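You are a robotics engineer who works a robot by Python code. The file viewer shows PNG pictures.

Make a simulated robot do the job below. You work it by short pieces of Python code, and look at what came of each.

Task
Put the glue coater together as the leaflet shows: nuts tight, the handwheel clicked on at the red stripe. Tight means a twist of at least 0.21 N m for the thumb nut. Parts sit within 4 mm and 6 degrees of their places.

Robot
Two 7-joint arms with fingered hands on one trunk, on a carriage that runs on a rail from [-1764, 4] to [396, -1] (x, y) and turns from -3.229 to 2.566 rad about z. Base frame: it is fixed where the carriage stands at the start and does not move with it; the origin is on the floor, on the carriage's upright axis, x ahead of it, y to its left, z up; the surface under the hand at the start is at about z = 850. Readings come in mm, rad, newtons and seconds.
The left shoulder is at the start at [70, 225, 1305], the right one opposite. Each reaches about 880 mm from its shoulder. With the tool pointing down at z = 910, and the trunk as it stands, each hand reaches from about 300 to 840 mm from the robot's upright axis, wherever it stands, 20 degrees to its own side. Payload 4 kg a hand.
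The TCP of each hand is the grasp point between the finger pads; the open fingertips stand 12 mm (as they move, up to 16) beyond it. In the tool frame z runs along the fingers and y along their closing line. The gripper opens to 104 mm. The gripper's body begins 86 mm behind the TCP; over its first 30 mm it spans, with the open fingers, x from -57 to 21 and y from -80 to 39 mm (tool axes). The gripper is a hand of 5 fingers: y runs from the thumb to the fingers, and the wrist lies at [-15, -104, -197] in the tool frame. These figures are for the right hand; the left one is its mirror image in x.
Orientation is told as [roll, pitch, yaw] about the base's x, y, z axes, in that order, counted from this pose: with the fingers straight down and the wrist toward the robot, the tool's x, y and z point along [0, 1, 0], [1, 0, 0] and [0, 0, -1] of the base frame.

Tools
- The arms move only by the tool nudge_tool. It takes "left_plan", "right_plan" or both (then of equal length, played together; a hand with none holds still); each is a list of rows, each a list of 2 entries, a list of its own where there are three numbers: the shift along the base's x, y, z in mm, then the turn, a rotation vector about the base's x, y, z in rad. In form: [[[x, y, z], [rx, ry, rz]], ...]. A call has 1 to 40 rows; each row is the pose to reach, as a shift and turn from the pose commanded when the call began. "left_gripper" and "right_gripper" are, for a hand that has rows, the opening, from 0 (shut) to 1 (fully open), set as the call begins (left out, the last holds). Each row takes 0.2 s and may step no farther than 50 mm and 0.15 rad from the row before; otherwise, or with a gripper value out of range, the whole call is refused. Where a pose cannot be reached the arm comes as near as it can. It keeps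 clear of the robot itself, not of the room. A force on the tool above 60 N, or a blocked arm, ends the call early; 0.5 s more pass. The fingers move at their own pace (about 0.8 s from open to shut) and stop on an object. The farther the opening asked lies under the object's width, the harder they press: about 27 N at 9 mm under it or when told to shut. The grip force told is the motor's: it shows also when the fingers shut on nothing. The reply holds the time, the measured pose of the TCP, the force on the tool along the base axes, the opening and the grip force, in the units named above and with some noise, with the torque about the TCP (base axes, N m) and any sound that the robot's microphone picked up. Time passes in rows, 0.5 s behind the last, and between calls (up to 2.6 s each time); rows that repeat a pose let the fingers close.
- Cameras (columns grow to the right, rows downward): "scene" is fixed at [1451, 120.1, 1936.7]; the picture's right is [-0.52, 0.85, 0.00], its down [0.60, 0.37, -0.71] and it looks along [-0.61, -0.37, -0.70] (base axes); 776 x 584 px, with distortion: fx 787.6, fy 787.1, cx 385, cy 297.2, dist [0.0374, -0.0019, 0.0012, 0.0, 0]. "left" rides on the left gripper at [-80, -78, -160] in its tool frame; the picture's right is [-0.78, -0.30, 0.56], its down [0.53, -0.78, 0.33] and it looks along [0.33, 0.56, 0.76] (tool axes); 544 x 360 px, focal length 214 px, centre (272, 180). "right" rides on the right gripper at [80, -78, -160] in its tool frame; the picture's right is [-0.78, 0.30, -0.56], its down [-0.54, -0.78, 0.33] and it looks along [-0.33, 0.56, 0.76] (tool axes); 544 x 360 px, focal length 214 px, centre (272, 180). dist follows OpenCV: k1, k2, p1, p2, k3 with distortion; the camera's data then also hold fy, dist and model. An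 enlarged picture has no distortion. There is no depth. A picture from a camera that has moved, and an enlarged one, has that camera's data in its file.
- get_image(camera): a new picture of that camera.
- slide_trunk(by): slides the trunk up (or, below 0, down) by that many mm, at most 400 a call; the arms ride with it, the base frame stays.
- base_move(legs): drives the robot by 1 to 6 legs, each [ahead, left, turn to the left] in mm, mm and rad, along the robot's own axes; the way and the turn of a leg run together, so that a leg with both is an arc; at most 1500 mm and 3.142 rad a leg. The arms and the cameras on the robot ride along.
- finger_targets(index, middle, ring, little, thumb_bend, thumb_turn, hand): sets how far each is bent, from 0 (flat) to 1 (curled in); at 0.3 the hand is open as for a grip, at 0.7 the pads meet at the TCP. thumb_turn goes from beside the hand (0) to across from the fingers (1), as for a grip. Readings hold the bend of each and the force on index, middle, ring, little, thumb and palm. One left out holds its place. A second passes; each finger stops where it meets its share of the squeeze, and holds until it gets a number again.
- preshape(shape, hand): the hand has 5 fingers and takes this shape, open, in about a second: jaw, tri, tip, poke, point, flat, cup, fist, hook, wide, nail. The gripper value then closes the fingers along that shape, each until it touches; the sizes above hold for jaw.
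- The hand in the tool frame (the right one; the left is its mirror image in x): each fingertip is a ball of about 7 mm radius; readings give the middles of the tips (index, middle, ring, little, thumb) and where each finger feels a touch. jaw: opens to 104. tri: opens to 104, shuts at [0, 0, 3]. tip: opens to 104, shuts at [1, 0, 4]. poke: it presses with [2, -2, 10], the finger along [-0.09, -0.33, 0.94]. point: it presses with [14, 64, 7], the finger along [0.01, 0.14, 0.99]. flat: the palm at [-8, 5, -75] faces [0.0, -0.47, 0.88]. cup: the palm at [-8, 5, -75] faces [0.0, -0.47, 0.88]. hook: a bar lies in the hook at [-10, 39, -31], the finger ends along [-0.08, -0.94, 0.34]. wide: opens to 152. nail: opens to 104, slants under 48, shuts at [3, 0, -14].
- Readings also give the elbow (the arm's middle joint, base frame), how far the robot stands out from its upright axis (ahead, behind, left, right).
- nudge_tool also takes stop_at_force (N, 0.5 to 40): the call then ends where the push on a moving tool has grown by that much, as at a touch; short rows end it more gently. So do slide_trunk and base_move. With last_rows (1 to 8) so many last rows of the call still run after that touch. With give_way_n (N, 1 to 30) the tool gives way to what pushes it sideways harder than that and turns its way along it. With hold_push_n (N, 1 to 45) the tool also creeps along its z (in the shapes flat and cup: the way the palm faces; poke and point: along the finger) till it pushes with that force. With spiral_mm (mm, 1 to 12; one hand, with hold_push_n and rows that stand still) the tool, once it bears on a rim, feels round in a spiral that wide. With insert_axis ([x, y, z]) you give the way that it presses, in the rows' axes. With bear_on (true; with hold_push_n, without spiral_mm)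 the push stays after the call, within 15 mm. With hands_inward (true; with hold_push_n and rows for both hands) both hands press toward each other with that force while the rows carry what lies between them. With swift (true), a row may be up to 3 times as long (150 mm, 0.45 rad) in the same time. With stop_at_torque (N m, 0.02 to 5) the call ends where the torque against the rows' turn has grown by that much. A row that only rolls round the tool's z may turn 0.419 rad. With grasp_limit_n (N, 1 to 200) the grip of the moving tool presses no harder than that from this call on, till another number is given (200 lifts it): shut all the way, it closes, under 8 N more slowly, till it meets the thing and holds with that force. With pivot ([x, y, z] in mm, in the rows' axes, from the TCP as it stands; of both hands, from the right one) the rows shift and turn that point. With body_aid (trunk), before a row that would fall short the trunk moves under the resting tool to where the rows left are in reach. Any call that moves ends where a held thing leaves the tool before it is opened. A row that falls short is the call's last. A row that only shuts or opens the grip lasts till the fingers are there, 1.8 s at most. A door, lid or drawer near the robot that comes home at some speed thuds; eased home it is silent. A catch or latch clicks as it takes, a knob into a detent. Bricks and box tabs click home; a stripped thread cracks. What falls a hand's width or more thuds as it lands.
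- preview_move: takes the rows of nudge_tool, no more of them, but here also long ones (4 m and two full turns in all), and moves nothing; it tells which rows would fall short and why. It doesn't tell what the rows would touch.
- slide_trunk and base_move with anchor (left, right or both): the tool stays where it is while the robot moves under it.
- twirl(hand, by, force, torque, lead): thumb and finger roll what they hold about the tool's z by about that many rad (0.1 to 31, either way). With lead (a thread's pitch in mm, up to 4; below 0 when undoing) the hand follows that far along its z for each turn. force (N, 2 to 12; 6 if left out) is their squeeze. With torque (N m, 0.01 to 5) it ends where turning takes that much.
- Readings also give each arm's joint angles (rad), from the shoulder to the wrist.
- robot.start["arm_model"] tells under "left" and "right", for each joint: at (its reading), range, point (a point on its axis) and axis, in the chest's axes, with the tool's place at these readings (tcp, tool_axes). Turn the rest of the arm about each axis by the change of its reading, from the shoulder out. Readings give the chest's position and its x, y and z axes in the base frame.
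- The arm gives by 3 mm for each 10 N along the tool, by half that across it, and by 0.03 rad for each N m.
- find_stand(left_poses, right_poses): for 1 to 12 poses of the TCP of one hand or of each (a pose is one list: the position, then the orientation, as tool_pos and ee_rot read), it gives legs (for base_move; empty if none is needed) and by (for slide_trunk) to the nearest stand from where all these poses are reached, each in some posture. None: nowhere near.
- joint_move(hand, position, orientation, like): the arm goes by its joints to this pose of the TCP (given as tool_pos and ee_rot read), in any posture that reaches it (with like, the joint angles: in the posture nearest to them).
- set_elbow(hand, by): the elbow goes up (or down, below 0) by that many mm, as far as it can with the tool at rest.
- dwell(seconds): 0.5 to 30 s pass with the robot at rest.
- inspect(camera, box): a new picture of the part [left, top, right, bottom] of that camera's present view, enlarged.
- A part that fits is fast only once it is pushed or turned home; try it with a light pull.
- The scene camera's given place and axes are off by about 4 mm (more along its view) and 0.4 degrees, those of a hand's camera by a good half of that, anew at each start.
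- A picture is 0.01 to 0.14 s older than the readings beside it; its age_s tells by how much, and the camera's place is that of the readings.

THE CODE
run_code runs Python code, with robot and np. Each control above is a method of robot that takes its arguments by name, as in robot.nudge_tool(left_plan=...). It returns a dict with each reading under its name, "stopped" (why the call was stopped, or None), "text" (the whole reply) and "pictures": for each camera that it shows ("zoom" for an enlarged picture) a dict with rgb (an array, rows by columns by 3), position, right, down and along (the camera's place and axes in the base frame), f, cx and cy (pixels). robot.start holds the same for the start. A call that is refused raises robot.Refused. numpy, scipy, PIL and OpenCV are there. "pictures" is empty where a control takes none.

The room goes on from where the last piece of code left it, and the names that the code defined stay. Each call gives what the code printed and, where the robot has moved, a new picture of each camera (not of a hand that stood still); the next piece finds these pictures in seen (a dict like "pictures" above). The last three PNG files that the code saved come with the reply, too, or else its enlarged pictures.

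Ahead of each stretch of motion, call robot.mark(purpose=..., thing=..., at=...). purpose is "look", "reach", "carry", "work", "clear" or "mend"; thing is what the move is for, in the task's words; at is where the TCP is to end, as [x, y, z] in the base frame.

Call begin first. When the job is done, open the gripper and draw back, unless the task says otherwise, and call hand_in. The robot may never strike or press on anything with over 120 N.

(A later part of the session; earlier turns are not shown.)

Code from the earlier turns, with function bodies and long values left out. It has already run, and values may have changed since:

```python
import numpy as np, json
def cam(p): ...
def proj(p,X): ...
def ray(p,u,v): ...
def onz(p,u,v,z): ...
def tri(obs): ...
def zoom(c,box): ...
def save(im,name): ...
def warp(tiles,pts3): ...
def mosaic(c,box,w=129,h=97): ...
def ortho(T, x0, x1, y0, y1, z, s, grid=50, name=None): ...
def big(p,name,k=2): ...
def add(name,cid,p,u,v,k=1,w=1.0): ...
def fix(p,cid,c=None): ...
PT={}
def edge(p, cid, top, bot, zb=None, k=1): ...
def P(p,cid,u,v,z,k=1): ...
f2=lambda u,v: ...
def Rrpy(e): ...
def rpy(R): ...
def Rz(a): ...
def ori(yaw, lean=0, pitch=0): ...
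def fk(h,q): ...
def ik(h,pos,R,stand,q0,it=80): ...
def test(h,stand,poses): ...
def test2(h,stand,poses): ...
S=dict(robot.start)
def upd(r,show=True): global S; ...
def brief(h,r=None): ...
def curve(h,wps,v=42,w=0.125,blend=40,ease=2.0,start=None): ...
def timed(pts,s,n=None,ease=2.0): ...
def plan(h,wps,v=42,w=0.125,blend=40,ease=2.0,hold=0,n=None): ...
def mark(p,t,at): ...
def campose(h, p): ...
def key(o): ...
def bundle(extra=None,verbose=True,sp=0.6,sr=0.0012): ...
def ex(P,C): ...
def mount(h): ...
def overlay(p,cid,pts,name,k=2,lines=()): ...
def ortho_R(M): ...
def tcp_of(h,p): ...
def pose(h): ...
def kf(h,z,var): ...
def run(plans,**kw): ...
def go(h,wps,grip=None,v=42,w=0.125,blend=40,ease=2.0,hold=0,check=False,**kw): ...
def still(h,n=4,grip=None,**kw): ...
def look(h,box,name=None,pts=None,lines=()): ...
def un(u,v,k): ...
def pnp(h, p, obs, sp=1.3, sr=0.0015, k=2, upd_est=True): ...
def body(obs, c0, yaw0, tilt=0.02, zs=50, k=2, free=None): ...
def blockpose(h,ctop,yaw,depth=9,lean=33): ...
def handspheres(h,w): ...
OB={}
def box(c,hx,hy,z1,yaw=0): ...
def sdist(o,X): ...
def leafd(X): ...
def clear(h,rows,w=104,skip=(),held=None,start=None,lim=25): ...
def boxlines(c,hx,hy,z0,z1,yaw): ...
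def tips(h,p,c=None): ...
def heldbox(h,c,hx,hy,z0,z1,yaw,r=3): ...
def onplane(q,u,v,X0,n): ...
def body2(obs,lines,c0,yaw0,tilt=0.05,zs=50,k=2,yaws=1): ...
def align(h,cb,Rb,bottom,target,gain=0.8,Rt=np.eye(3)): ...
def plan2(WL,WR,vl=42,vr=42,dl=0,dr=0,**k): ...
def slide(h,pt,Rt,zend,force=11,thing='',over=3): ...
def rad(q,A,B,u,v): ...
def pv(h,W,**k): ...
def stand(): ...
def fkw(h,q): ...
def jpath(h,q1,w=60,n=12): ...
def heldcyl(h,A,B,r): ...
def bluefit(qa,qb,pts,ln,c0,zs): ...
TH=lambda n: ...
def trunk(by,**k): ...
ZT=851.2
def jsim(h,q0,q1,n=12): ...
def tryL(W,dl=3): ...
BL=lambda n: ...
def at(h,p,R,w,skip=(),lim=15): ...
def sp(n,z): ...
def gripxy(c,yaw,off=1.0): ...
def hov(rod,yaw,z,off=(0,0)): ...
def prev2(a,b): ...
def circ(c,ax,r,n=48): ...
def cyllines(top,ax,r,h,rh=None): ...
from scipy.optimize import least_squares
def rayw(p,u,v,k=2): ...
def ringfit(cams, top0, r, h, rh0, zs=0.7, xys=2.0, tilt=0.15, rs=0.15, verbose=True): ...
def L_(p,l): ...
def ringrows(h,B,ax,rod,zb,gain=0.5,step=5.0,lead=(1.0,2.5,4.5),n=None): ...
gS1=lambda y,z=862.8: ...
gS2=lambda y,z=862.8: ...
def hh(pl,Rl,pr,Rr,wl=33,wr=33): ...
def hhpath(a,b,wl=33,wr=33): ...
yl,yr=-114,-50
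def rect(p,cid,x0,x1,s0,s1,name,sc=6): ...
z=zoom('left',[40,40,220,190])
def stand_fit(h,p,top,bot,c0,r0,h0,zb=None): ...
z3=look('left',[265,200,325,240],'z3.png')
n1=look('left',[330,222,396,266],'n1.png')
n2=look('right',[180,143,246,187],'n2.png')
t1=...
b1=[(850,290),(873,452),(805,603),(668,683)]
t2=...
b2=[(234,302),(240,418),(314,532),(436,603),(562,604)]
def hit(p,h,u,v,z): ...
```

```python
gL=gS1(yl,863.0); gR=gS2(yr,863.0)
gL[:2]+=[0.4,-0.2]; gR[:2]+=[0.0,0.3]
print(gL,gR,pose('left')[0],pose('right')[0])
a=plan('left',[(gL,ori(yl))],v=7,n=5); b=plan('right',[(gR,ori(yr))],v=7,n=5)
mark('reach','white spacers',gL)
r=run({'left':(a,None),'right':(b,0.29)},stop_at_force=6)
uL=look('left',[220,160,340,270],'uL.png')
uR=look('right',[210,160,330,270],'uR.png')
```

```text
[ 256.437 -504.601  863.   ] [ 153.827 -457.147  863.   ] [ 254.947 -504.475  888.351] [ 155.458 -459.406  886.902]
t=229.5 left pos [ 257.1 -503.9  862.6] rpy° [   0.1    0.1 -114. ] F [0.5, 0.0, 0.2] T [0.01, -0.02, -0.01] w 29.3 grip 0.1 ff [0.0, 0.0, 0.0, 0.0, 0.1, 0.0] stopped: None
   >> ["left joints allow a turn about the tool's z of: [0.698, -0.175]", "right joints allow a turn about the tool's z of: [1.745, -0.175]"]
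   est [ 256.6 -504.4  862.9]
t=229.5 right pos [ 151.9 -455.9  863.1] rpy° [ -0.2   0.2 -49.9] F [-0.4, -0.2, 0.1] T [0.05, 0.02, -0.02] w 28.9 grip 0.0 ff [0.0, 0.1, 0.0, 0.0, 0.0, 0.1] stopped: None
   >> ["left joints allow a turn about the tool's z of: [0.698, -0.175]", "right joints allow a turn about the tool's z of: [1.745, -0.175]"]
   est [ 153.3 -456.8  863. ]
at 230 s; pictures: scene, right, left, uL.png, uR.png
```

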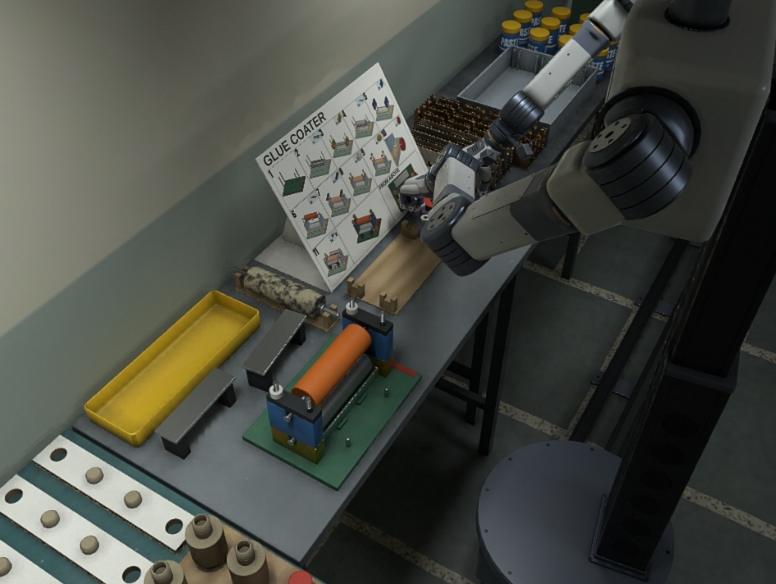

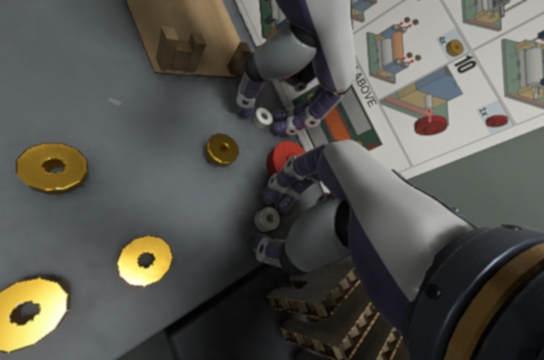

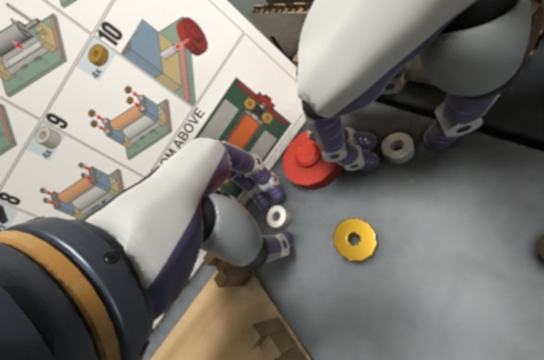

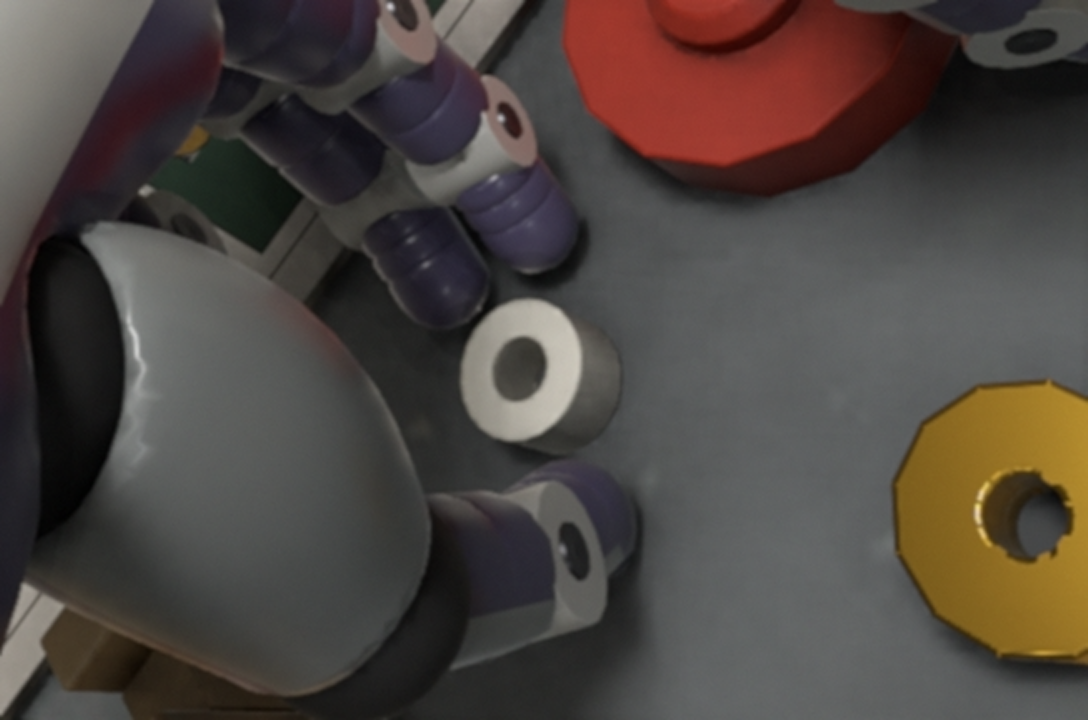

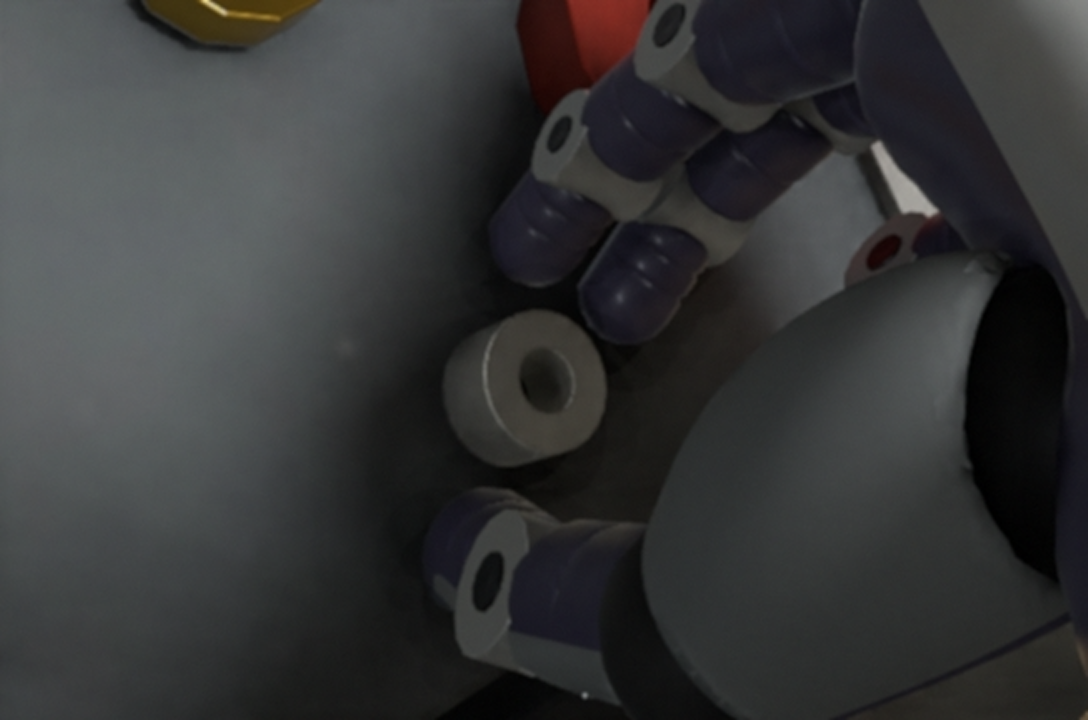

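```python
mark('reach','white spacers',gL)
z=[[[0,0,0.2],[0,0,0]]]*4
r=run({'left':(z,0.0),'right':(z,0.0)},grasp_limit_n=10)
for h in ['left','right']: print(h,S[h+'_fingertips'],S[h+'_finger forces'])
hwL=look('left',[265,120,365,200],'hwL.png')
pL,RL=pose('left'); pR,RR=pose('right')
hL=hov('R3',-55,1028.5,(1.0,-0.8)); hR=hov('R1',-45,1028.5,(-0.2,-1.1))
WL=[(pL+[3,4,50],ori(yl),20),(np.array([380,-450,985.]),ori(-102)),(np.array([590,-380,1058.]),ori(-78)),(np.array([790,-355,1062.]),ori(-60)),(hL+[0,0,22],ori(-55),15),(hL,ori(-55))]
WR=[(pR+[2,1,50],ori(yr),20),(np.array([300,-420,985.]),ori(-48)),(np.array([590,-365,1060.]),ori(-45)),(hR+[0,0,22],ori(-45),15),(hR,ori(-45))]
o=plan2(WL,WR,dl=0,dr=3,ease=3.0); a,b=o[0],o[1]
t=prev2(a,b); hhpath(a,b,12,12)
clear('left',a,w=12,skip=('table','S1'),lim=20); clear('right',b,w=12,skip=('table','S2'),lim=20)
pv('left',WL+[(hL+[0,0,-40],ori(-55))]); pv('right',WR+[(hR+[0,0,-40],ori(-45))])
```

```text
t=231.7 left pos [ 257.1 -504.   862.9] rpy° [   0.2    0.1 -114. ] F [0.0, -0.3, -0.8] T [-0.03, -0.01, 0.02] w 12.6 grip 9.7 ff [4.4, 4.0, 0.1, 0.0, 7.9, 0.2] stopped: None
   >> ["left joints allow a turn about the tool's z of: [0.698, -0.175]", "right joints allow a turn about the tool's z of: [1.745, -0.175]"]
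   est [ 256.6 -504.4  863.1]
t=231.7 right pos [ 152.  -455.8  863.2] rpy° [ -0.3   0.2 -49.9] F [0.6, -0.3, -0.1] T [-0.01, 0.0, 0.0] w 11.9 grip 9.4 ff [6.7, 4.8, 0.0, 0.0, 8.7, 0.0] stopped: None
   >> ["left joints allow a turn about the tool's z of: [0.698, -0.175]", "right joints allow a turn about the tool's z of: [1.745, -0.175]"]
   est [ 153.3 -456.8  863.2]
left [[-8.9, 12.9, 4.1], [8.7, 10.3, 3.5], [24.9, -6.3, -65.4], [36.3, -5.6, -68.7], [0.6, -13.7, 2.2]] [4.4, 4.0, 0.1, 0.0, 7.9, 0.2]
right [[9.1, 13.4, 3.9], [-9.3, 9.9, 3.6], [-25.4, -4.7, -64.9], [-36.0, -6.0, -69.8], [-0.3, -13.6, 1.8]] [6.7, 4.8, 0.0, 0.0, 8.7, 0.0]
21 every row is in reach
left fingertips at the last pose, as now bent (base frame): [[885.0, -374.0, 1024.0], [898.0, -362.0, 1024.0], [902.0, -339.0, 1093.0], [911.0, -333.0, 1097.0], [877.0, -347.0, 1026.0]]
right fingertips at the last pose, as now bent (base frame): [[691.0, -360.0, 1025.0], [676.0, -371.0, 1025.0], [654.0, -371.0, 1094.0], [645.0, -378.0, 1098.0], [665.0, -347.0, 1027.0]]
hand-hand [30, 34, 53, 76, 94, 101, 95, 90, 84, 79, 75, 72, 70, 70, 71, 75, 80, 78, 75, 74, 74]
clearance {'R3': (7.9, 'row21.0', (0, -13, 3)), 'cradle-': (17.6, 'row0.0', (42, 12, -50)), 'W': (14.0, 'row0.0', (-9, 35, -22)), 'leaf': (6.8, 'row0.0', (10, 35, -22))}
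clearance {'R1': (7.6, 'row21.0', (0, -13, 3)), 'card': (7.9, 'row3.0', (0, -55, -60)), 'cardstand': (18.1, 'row3.0', (0, -18, -22)), 'W': (9.3, 'row3.0', (-10, 35, -22)), 'Wb': (17.5, 'row3.0', (-10, 35, -22))}
21 every row is in reach
18 right hand would fall short: row 5, 6, 7, 8, 9, 10, 11, 12, 13, 14, 15, 16, 17, 18 (row 5: the arm would meet the other arm; short by 27.0 mm and 0.0 rad; the last pose is in reach with the trunk moved by -100.0 mm; with body_aid the robot looks for a place from which the rows are in reach)
at 232 s; pictures: scene, right, left, hwL.png
```

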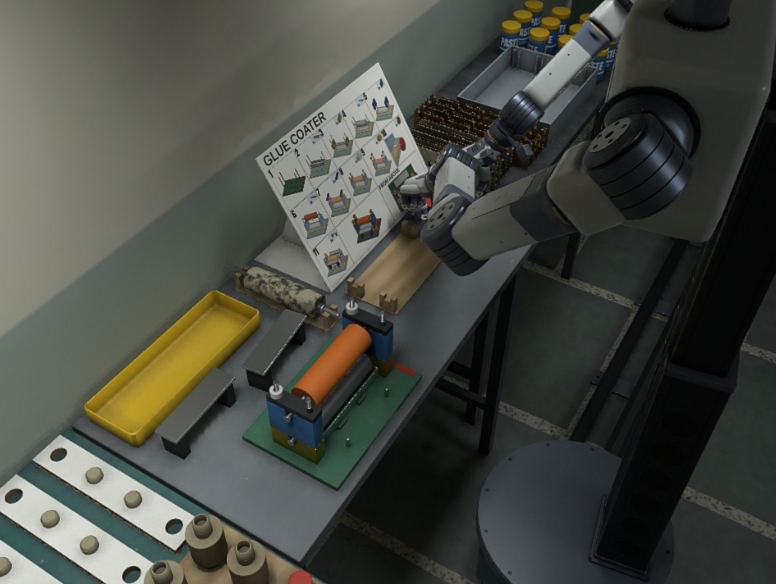

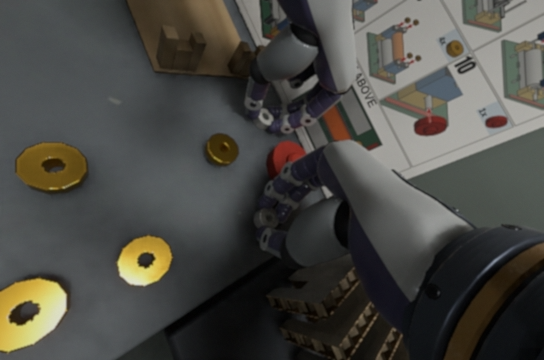

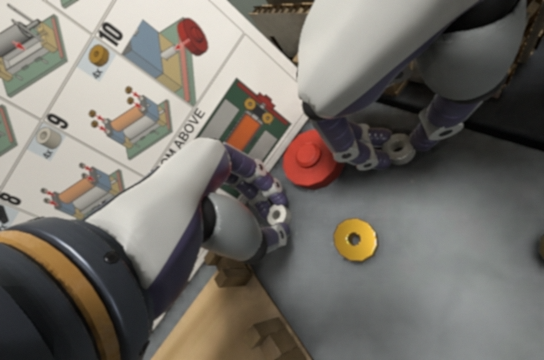

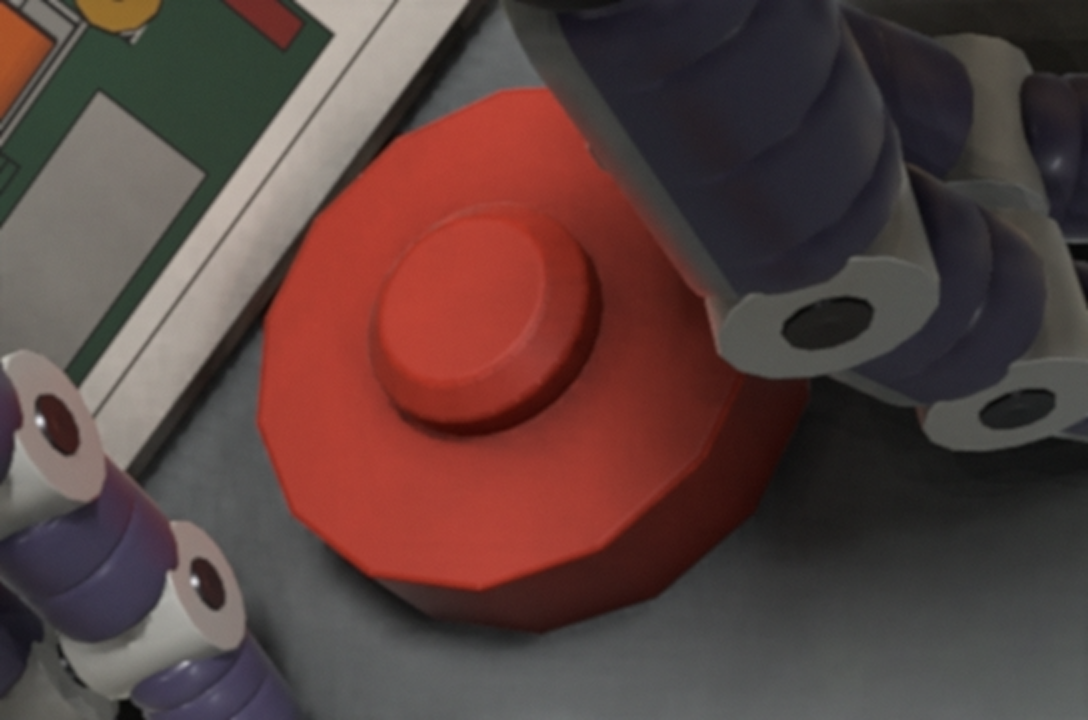

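```python
for k in ['S1','S2']: OB.pop(k,None)
mark('carry','white spacers',hL)
r=run({'left':(a,None),'right':(b,None)})
print(S['left_joint angles'],S['right_joint angles'])
vL=look('left',[245,190,335,250],'vL.png')
vR=look('right',[222,192,312,252],'vR.png')
wR=look('right',[90,0,210,80],'wR.png')
```

```text
t=236.6 left pos [ 886.3 -360.2 1026.9] rpy° [  0.1  -0.1 -54.9] F [0.1, 0.2, 0.2] T [0.0, 0.01, 0.02] w 10.8 grip 9.9 ff [6.1, 5.1, 0.0, 0.0, 8.1, 0.0] stopped: None
   >> ["left joints allow a turn about the tool's z of: [0.524, -1.92]", "right joints allow a turn about the tool's z of: [0.524, -2.094]"]
   est [ 885.4 -359.4 1027.6]
t=236.6 right pos [ 675.8 -355.6 1028.6] rpy° [  0.   -0.3 -45. ] F [-0.1, 0.1, 0.5] T [-0.04, 0.0, 0.01] w 10.5 grip 10.3 ff [9.0, 6.8, 0.1, 0.0, 9.1, 0.0] stopped: None
   >> ["left joints allow a turn about the tool's z of: [0.524, -1.92]", "right joints allow a turn about the tool's z of: [0.524, -2.094]"]
   est [ 675.9 -356.7 1028.6]
[0.525, 1.508, -1.059, 2.142, 0.499, -0.99, 1.491] [0.991, -0.094, -1.566, 1.662, 0.417, -1.382, 1.127]
at 237 s; pictures: scene, right, left, vL.png, vR.png, wR.png
```

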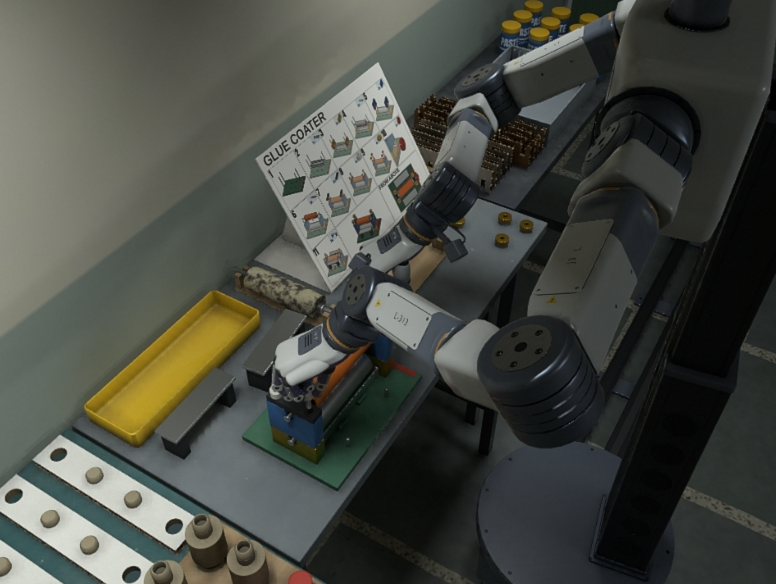

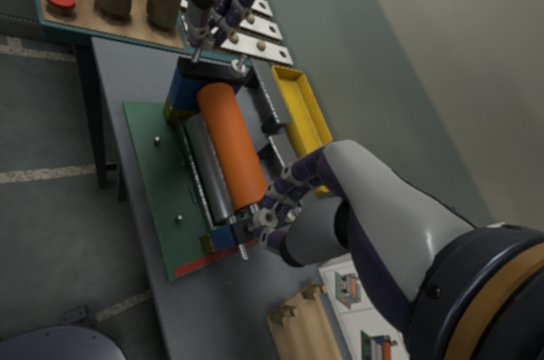

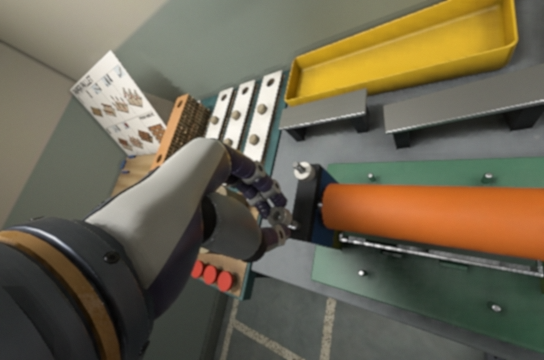

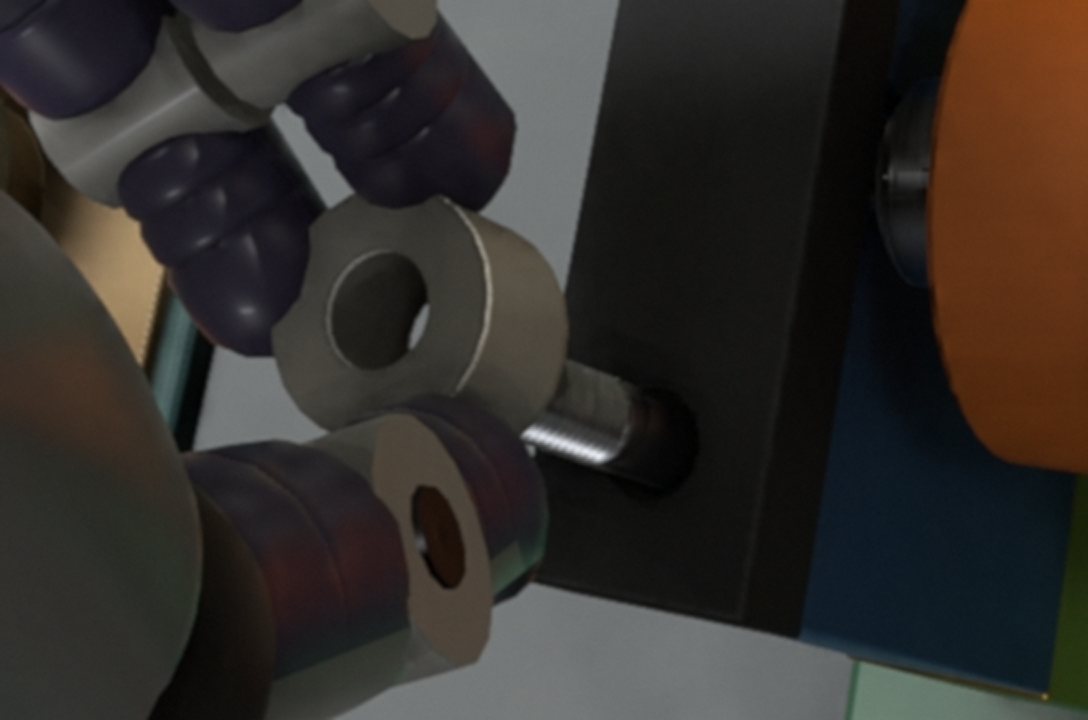

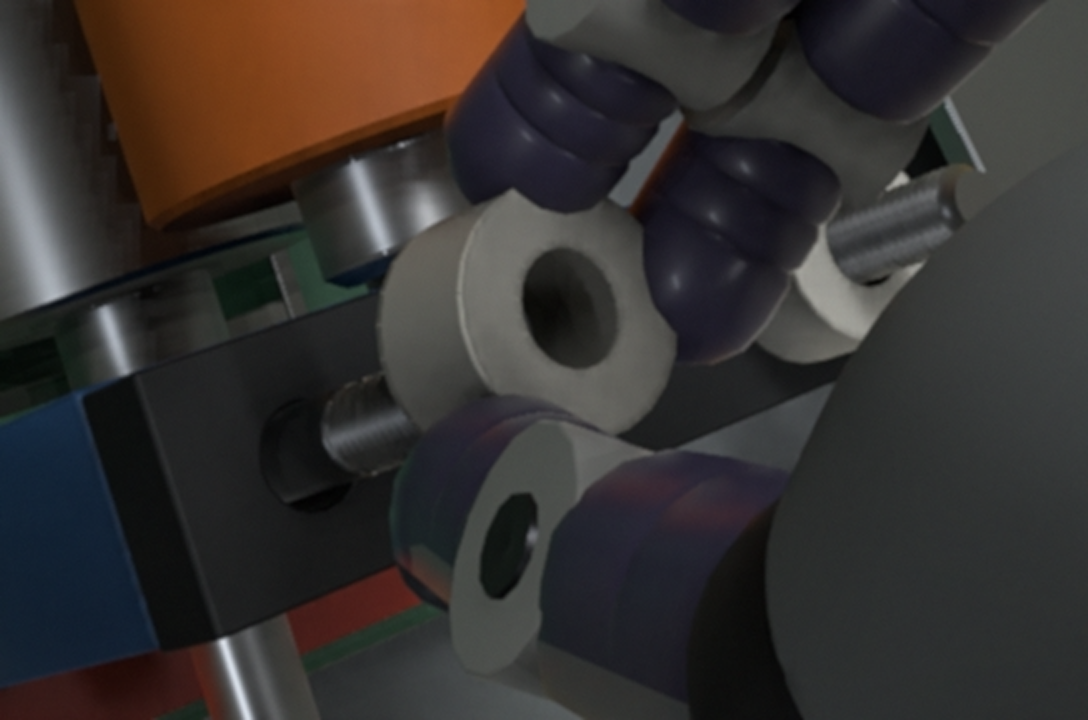

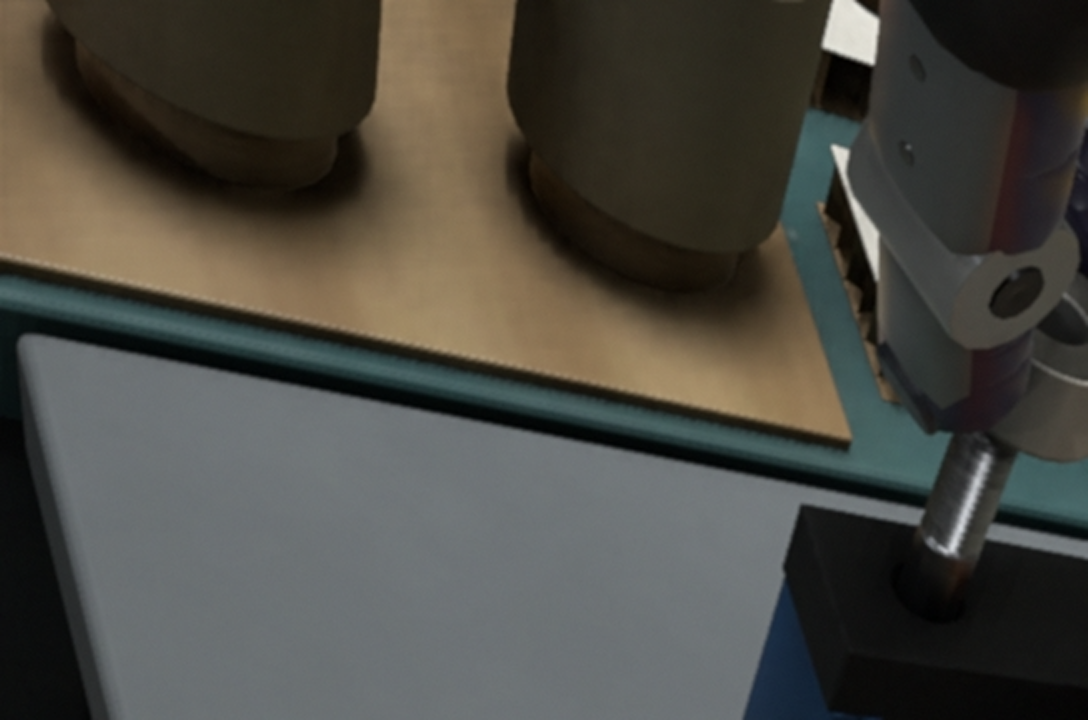

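```python
wR=look('right',[165,10,255,75],'wR.png')
uL=look('left',[270,150,400,290],'uL.png')
uR=look('right',[140,120,290,270],'uR.png')
```

```text
at 237 s; pictures: wR.png, uL.png, uR.png
```

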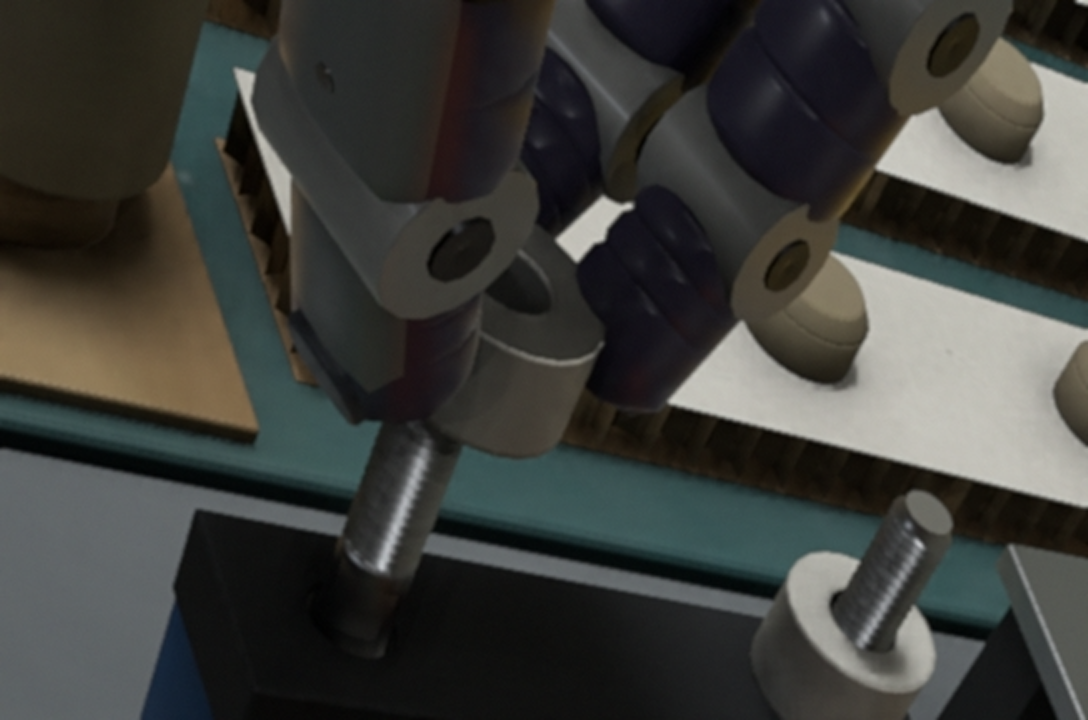

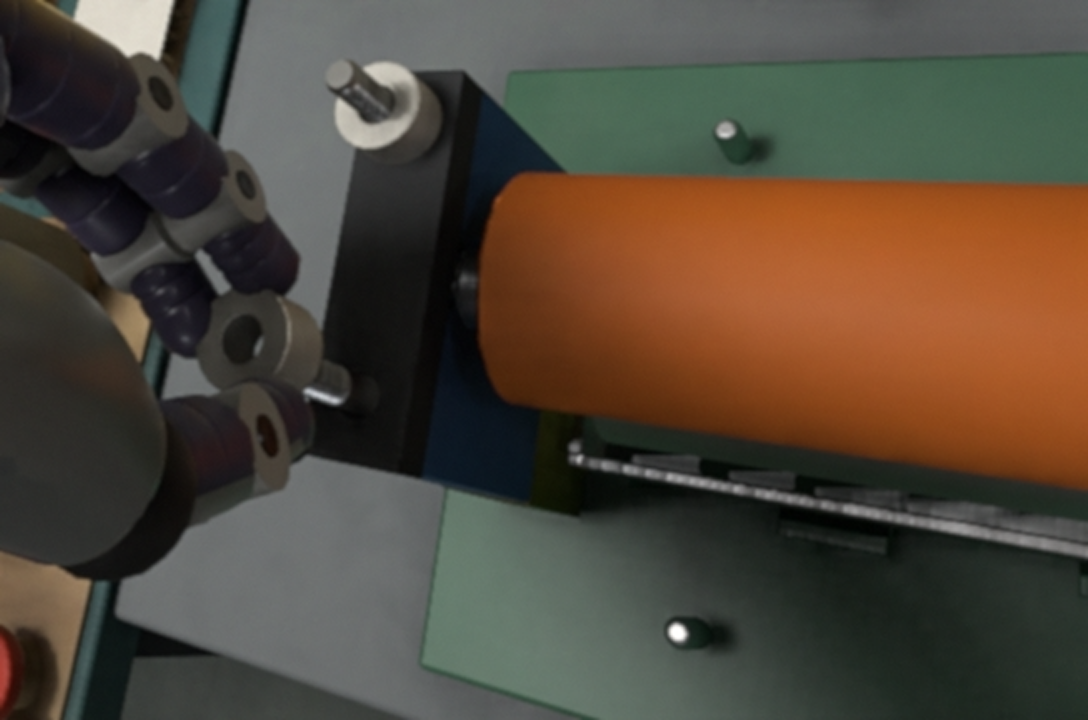

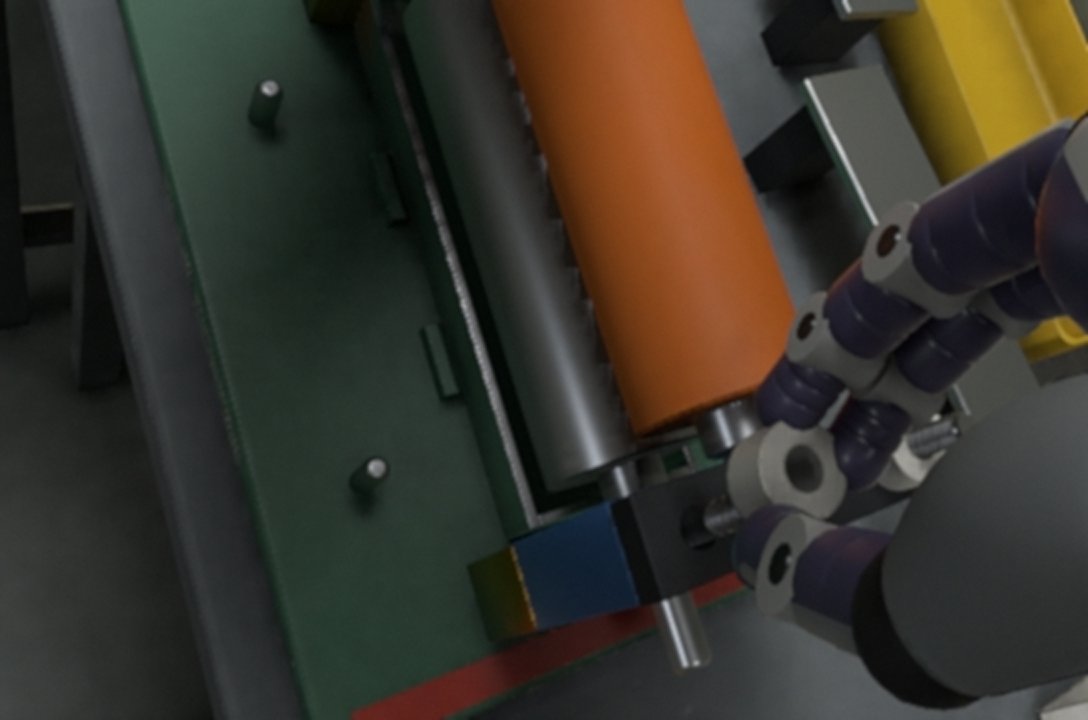

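```python
camL=dict(cid='left',pts=[(uL,'R4t',340,76),(uL,'D4t',727,130),(uL,'D3t',677,632)],rods=[(vL,'R3',575,362),(vL,'R3',630,382),(vL,'R3',535,446),(vL,'R3',595,466)],
  top=L_(vL,[(272,340),(285,385),(325,427),(325,212),(355,196),(445,198),(475,235),(491,290),(485,335),(460,385)]),
  hole=L_(vL,[(329,320),(342,275),(385,251),(415,265),(428,300),(415,345),(375,370),(342,355)]),
  bot=L_(vL,[(535,248),(560,285),(568,330),(562,375),(545,410)]),holebot=L_(vL,[(411,330)]))
camR2=dict(cid='right',pts=[(uR,'D3t',269,89),(uR,'D1t',376,468),(wR,'R4t',928,514)],rods=[(wR,'R3',378,435),(wR,'R3',343,535),(wR,'R3',457,460),(wR,'R3',420,560),(vR,'R1',345,386),(vR,'R1',378,374),(vR,'R1',365,475),(vR,'R1',395,468)],
  top=L_(wR,[(485,336),(520,353),(560,362),(590,356),(603,335),(570,258),(545,232)]),hole=L_(wR,[(551,300),(535,313),(500,303),(535,265)]),bot=L_(wR,[(460,440),(490,452),(525,457),(552,448)]),side=L_(wR,[(585,385),(565,428)]))
pL,RL=pose('left'); pR,RR=pose('right'); print(pL,pR)
TL,aL,BL_=ringfit([camL],pL+[0,0,0],10,11.7,4.55,zs=1.0,xys=3)
TL,aL,BL_=ringfit([camL,camR2],pL+[0,0,0],10,11.7,4.55,zs=1.0,xys=3)
camR=dict(cid='right',pts=camR2['pts'],rods=camR2['rods'],
  top=L_(vR,[(460,290),(468,240),(490,207),(470,350),(488,387),(610,200),(640,225),(676,345),(665,395),(635,425)]),
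  hole=L_(vR,[(523,295),(535,262),(565,247),(600,265),(619,312),(608,352),(578,368),(540,345)]),
  bot=L_(vR,[(410,243),(388,275),(377,325),(385,380),(410,420)]))
TR,aR,BR_=ringfit([camR],pR+[0,0,0],10,11.7,4.55,zs=1.0,xys=3)
print(PT['R3t'],PT['R1t'])
print(S['left_fingertips'],S['right_fingertips'])
for h,T in [('left',TL),('right',TR)]:
    t,Rr=tcp_of(h,vL if h=='left' else vR); print(h,t,np.round((T-t)@Rr,2))
```

```text
[ 885.357 -359.433 1027.623] [ 675.856 -356.667 1028.555]
top [ 883.06 -359.26 1027.35] bottom [ 883.02 -359.   1015.66] tilt° [ 0.2 -1.2] r 9.92 rh 4.58 sd [0.66 0.19 0.89 0.01 0.02] rms 0.51 max 1.9
  cam left [ 0.11  1.92 -0.36] [ 1.1 -0.2  1.3]
top [ 884.26 -359.37 1025.9 ] bottom [ 884.13 -359.11 1014.2 ] tilt° [ 0.7 -1.2] r 9.99 rh 4.58 sd [0.4  0.17 0.44 0.01 0.01] rms 0.65 max 2.1
  cam left [ 0.42  2.06 -0.28] [0.8 0.6 1. ]
  cam right [ 0.7   0.23 -0.98] [-0.2  0.7  1.8]
top [ 678.39 -355.35 1028.4 ] bottom [ 678.24 -355.   1016.7 ] tilt° [ 0.8 -1.7] r 9.98 rh 4.48 sd [0.14 0.71 0.88 0.02 0.01] rms 0.61 max 1.5
  cam right [ 0.78  0.36 -0.97] [-0.7  1.1  1.8]
[ 884.575 -357.275 1009.775] [ 675.003 -357.319 1009.785]
[[-7.7, 11.4, 3.5], [8.7, 10.3, 3.5], [25.1, -3.9, -65.8], [37.5, -4.2, -71.3], [0.9, -13.3, 3.0]] [[7.6, 13.4, 4.4], [-8.2, 10.8, 4.2], [-24.1, -3.5, -64.4], [-37.0, -4.5, -71.0], [0.5, -13.7, 3.2]]
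left [ 883.825 -361.203 1027.756] [ 1.41 -1.26  1.85]
right [ 676.339 -356.804 1028.886] [2.48 0.42 0.49]
at 237 s; pictures: none, as the robot has not moved
```

```python
BLm=np.array([883.95,-359.1,1014.5]); BRm=np.array([678.2,-355.2,1016.4])
a=ringrows('left',BLm,aL,'R3',978.6,n=11,lead=(0.2,1.0,2.8),gain=0.3); b=ringrows('right',BRm,aR,'R1',978.6,n=11,lead=(0.3,1.3,3.5),gain=0.3)
t=prev2(a,b)
mark('carry','white spacers',pose('left')[0]+a[-1][0])
r=run({'left':(a,None),'right':(b,None)},stop_at_force=5)
print(S['left_joint angles'])
vL=look('left',[235,180,355,260],'vL.png')
vR=look('right',[200,182,320,262],'vR.png')
```

```text
11 every row is in reach
left fingertips at the last pose, as now bent (base frame): [[886.0, -371.0, 988.0], [899.0, -360.0, 988.0], [903.0, -338.0, 1058.0], [913.0, -331.0, 1063.0], [878.0, -345.0, 989.0]]
right fingertips at the last pose, as now bent (base frame): [[687.0, -363.0, 987.0], [674.0, -373.0, 987.0], [651.0, -373.0, 1056.0], [642.0, -381.0, 1062.0], [663.0, -349.0, 988.0]]
t=239.7 left pos [ 885.6 -355.1  992.6] rpy° [  0.1  -0.7 -54.8] F [1.2, 0.8, 0.1] T [0.03, 0.01, 0.0] w 8.7 grip 10.3 ff [4.9, 6.0, 0.0, 0.0, 7.5, 0.0] stopped: stopped in row 11 (right hand): the force on the tool changed by as much as was asked; the commanded pose now lies on the row's line, as far along as the tool got
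   >> ["left joints allow a turn about the tool's z of: [0.524, -1.92]", "right joints allow a turn about the tool's z of: [0.524, -2.094]", "stopped in row 11 (right hand): the force on the tool changed by as much as was asked; the commanded pose now lies on the row's line, as far along as the tool got"]
   est [ 885.6 -355.1  992.6]
t=239.7 right pos [ 671.5 -358.6  991.9] rpy° [ -0.1  -1.  -44.9] F [0.0, 0.4, -1.0] T [-0.05, 0.01, 0.01] w 12.0 grip 9.9 ff [4.4, 3.2, 0.1, 0.1, 6.5, 0.0] stopped: stopped in row 11 (right hand): the force on the tool changed by as much as was asked; the commanded pose now lies on the row's line, as far along as the tool got
   >> ["left joints allow a turn about the tool's z of: [0.524, -1.92]", "right joints allow a turn about the tool's z of: [0.524, -2.094]", "stopped in row 11 (right hand): the force on the tool changed by as much as was asked; the commanded pose now lies on the row's line, as far along as the tool got"]
   est [ 671.5 -358.6  991.9]
[0.469, 1.461, -1.093, 2.089, 0.386, -0.951, 1.557]
at 240 s; pictures: scene, right, left, vL.png, vR.png
```

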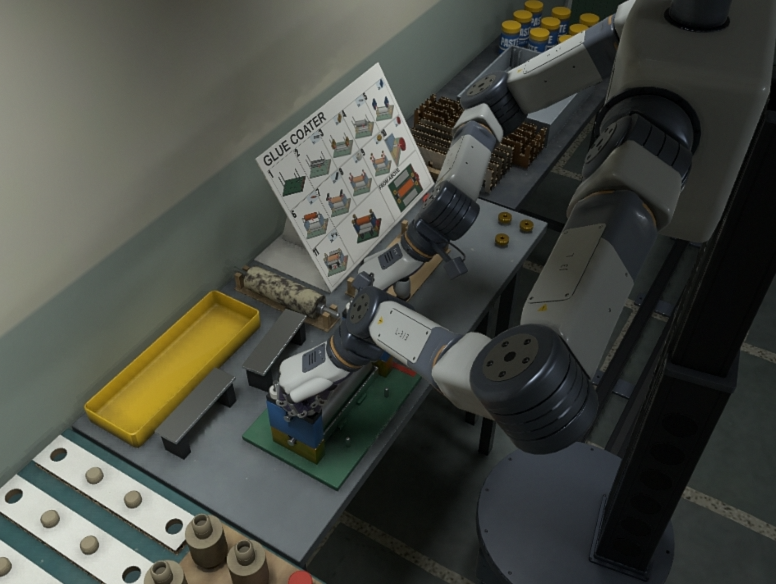

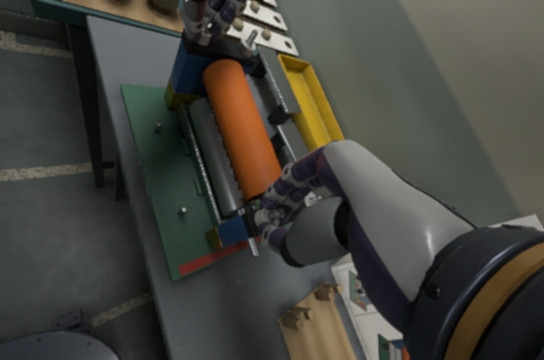

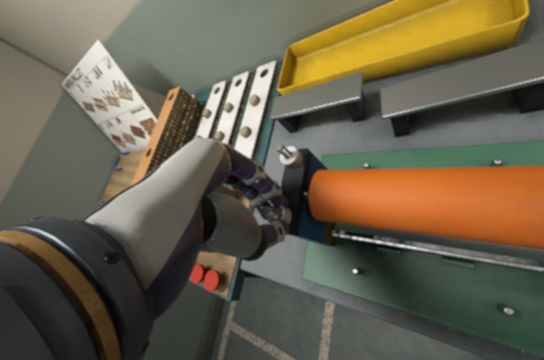

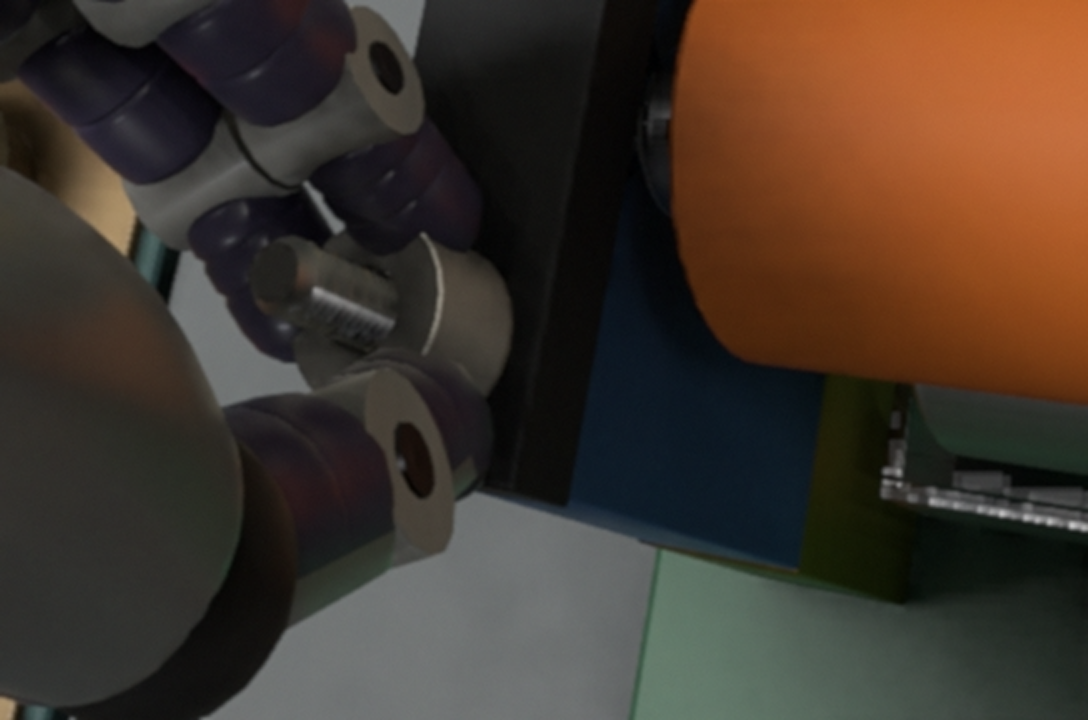

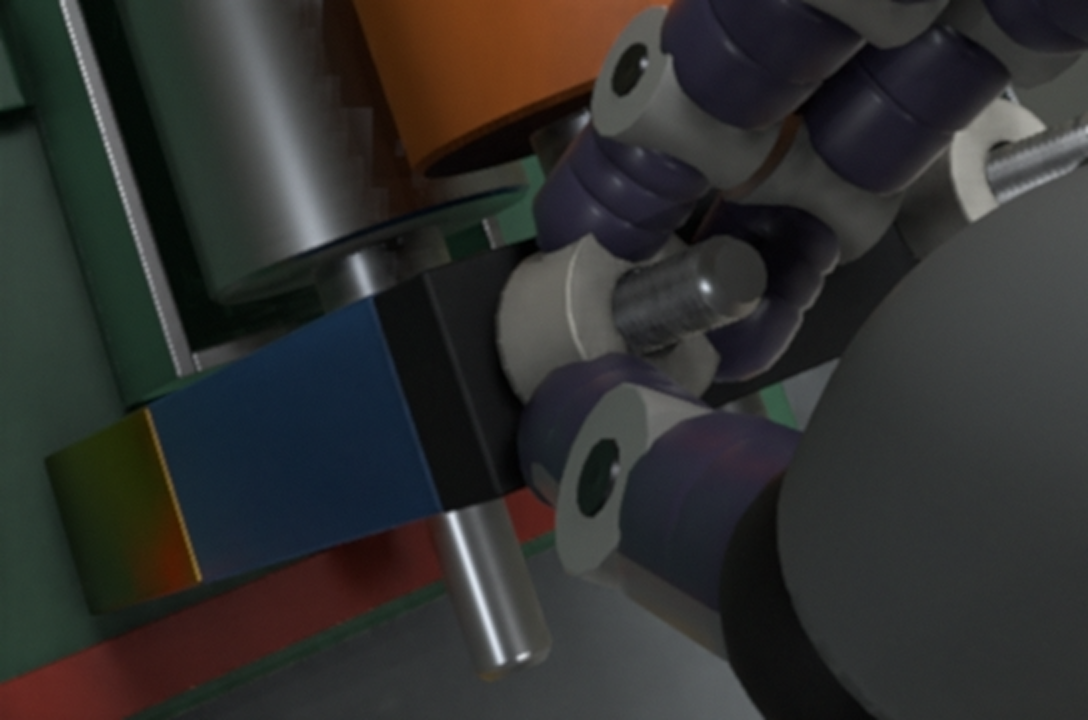

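```python
PT['N1'][:2]=[227.4,-439.6]
pL,RL=pose('left'); pR,RR=pose('right')
gN=lambda n,z=863.2: np.r_[PT[n][:2],z]
def pairpath(nl,yl,nr,yr,z=890):
    WL=[(pL+[0,0,62],ori(-55),18),(np.array([780,-335,1065.]),ori(-60,0,-4)),(np.array([600,-350,1060.]),ori(-78)),(gN(nl,990)+[150,20,0],ori((yl-90)/2)),(gN(nl,935)+[8,4,0],ori(yl),20),(gN(nl,z),ori(yl))]
    WR=[(pR+[0,0,60],ori(-45),18),(np.array([560,-370,1050.]),ori(-45)),(gN(nr,960)+[120,-30,0],ori(yr)),(gN(nr,920)+[8,-3,0],ori(yr),20),(gN(nr,z),ori(yr))]
    return WL,WR
for nl,yl,nr,yr in [('N1',-108,'N2',-30),('N1',-138,'N2',-30),('N1',-138,'N3',-30),('N1',-138,'N3',-10),('N1',-125,'N3',-10),('N1',-150,'N3',-30),('N1',-138,'N2',-10),('N1',-138,'N2',-45)]:
    WL,WR=pairpath(nl,yl,nr,yr,863)
    o=plan2(WL,WR,dl=2,dr=2); t=robot.preview_move(left_plan=o[0],right_plan=o[1])['text']
    print(nl,yl,nr,yr,len(o[0]),t.split('\n')[0][:260]); print('    ',hh(gN(nl),ori(yl),gN(nr),ori(yr),45,45),hh(gN(nl),ori(yl),gN(nr),ori(yr),104,104)[0])
```

```text
N1 -108 N2 -30 24 every row is in reach
     (np.float64(9.7), [-80.0, -78.0, -163.0, 22.0], [-15.0, -15.0, -110.0, 34.0]) 0.2
N1 -138 N2 -30 24 every row is in reach
     (np.float64(27.3), [-12.0, 25.0, -85.0, 13.0], [-46.0, 25.0, -85.0, 13.0]) 27.3
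N1 -138 N3 -30 24 every row is in reach
     (np.float64(48.0), [-80.0, -78.0, -163.0, 22.0], [-15.0, -15.0, -110.0, 34.0]) 48.0
N1 -138 N3 -10 24 every row is in reach
     (np.float64(44.5), [-80.0, -78.0, -163.0, 22.0], [-15.0, -15.0, -110.0, 34.0]) 44.5
N1 -125 N3 -10 24 every row is in reach
     (np.float64(24.6), [-80.0, -78.0, -163.0, 22.0], [-15.0, -15.0, -110.0, 34.0]) 24.6
N1 -150 N3 -30 24 every row is in reach
     (np.float64(64.6), [-12.0, 25.0, -85.0, 13.0], [-46.0, 25.0, -85.0, 13.0]) 64.6
N1 -138 N2 -10 24 every row is in reach
     (np.float64(18.8), [-12.0, 25.0, -85.0, 13.0], [-46.0, 25.0, -85.0, 13.0]) 18.8
N1 -138 N2 -45 24 every row is in reach
     (np.float64(38.9), [-12.0, 25.0, -85.0, 13.0], [-46.0, 25.0, -85.0, 13.0]) 36.1
at 240 s; pictures: scene
```

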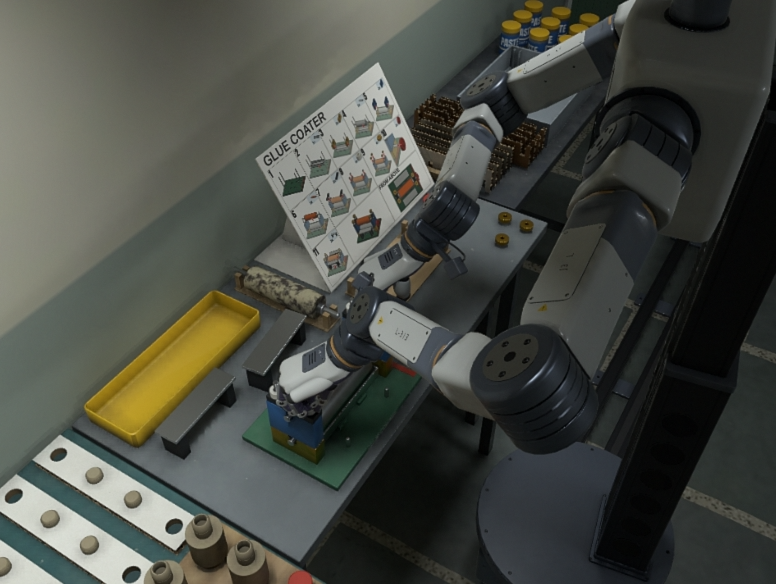

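```python
for nl,nr in [('N0','N2'),('N0','N3'),('N1','N2'),('N1','N3')]:
    res_=[]
    for yl in range(-80,-175,-5):
        for yr in range(10,-100,-5):
            res_.append((hh(gN(nl),ori(yl),gN(nr),ori(yr),42,42)[0],yl,yr))
    res_.sort(reverse=True); print(nl,nr,[(float(a_),b_,c_) for a_,b_,c_ in res_[:6]])
```

```text
N0 N2 [(16.7, -155, -75), (16.3, -160, -80), (15.6, -160, -85), (14.7, -165, -85), (14.6, -155, -70), (14.3, -155, -80)]
N0 N3 [(16.5, -105, -25), (16.1, -100, -20), (15.7, -95, -20), (14.7, -95, -15), (14.4, -110, -25), (13.9, -100, -25)]
N1 N2 [(40.3, -135, -50), (40.1, -135, -45), (39.9, -135, -55), (39.9, -135, -60), (38.3, -140, -50), (38.1, -140, -45)]
N1 N3 [(76.1, -155, -75), (75.2, -155, -70), (75.2, -155, -80), (74.9, -155, -60), (74.9, -155, -65), (74.7, -155, -55)]
at 240 s; pictures: none, as the robot has not moved
```

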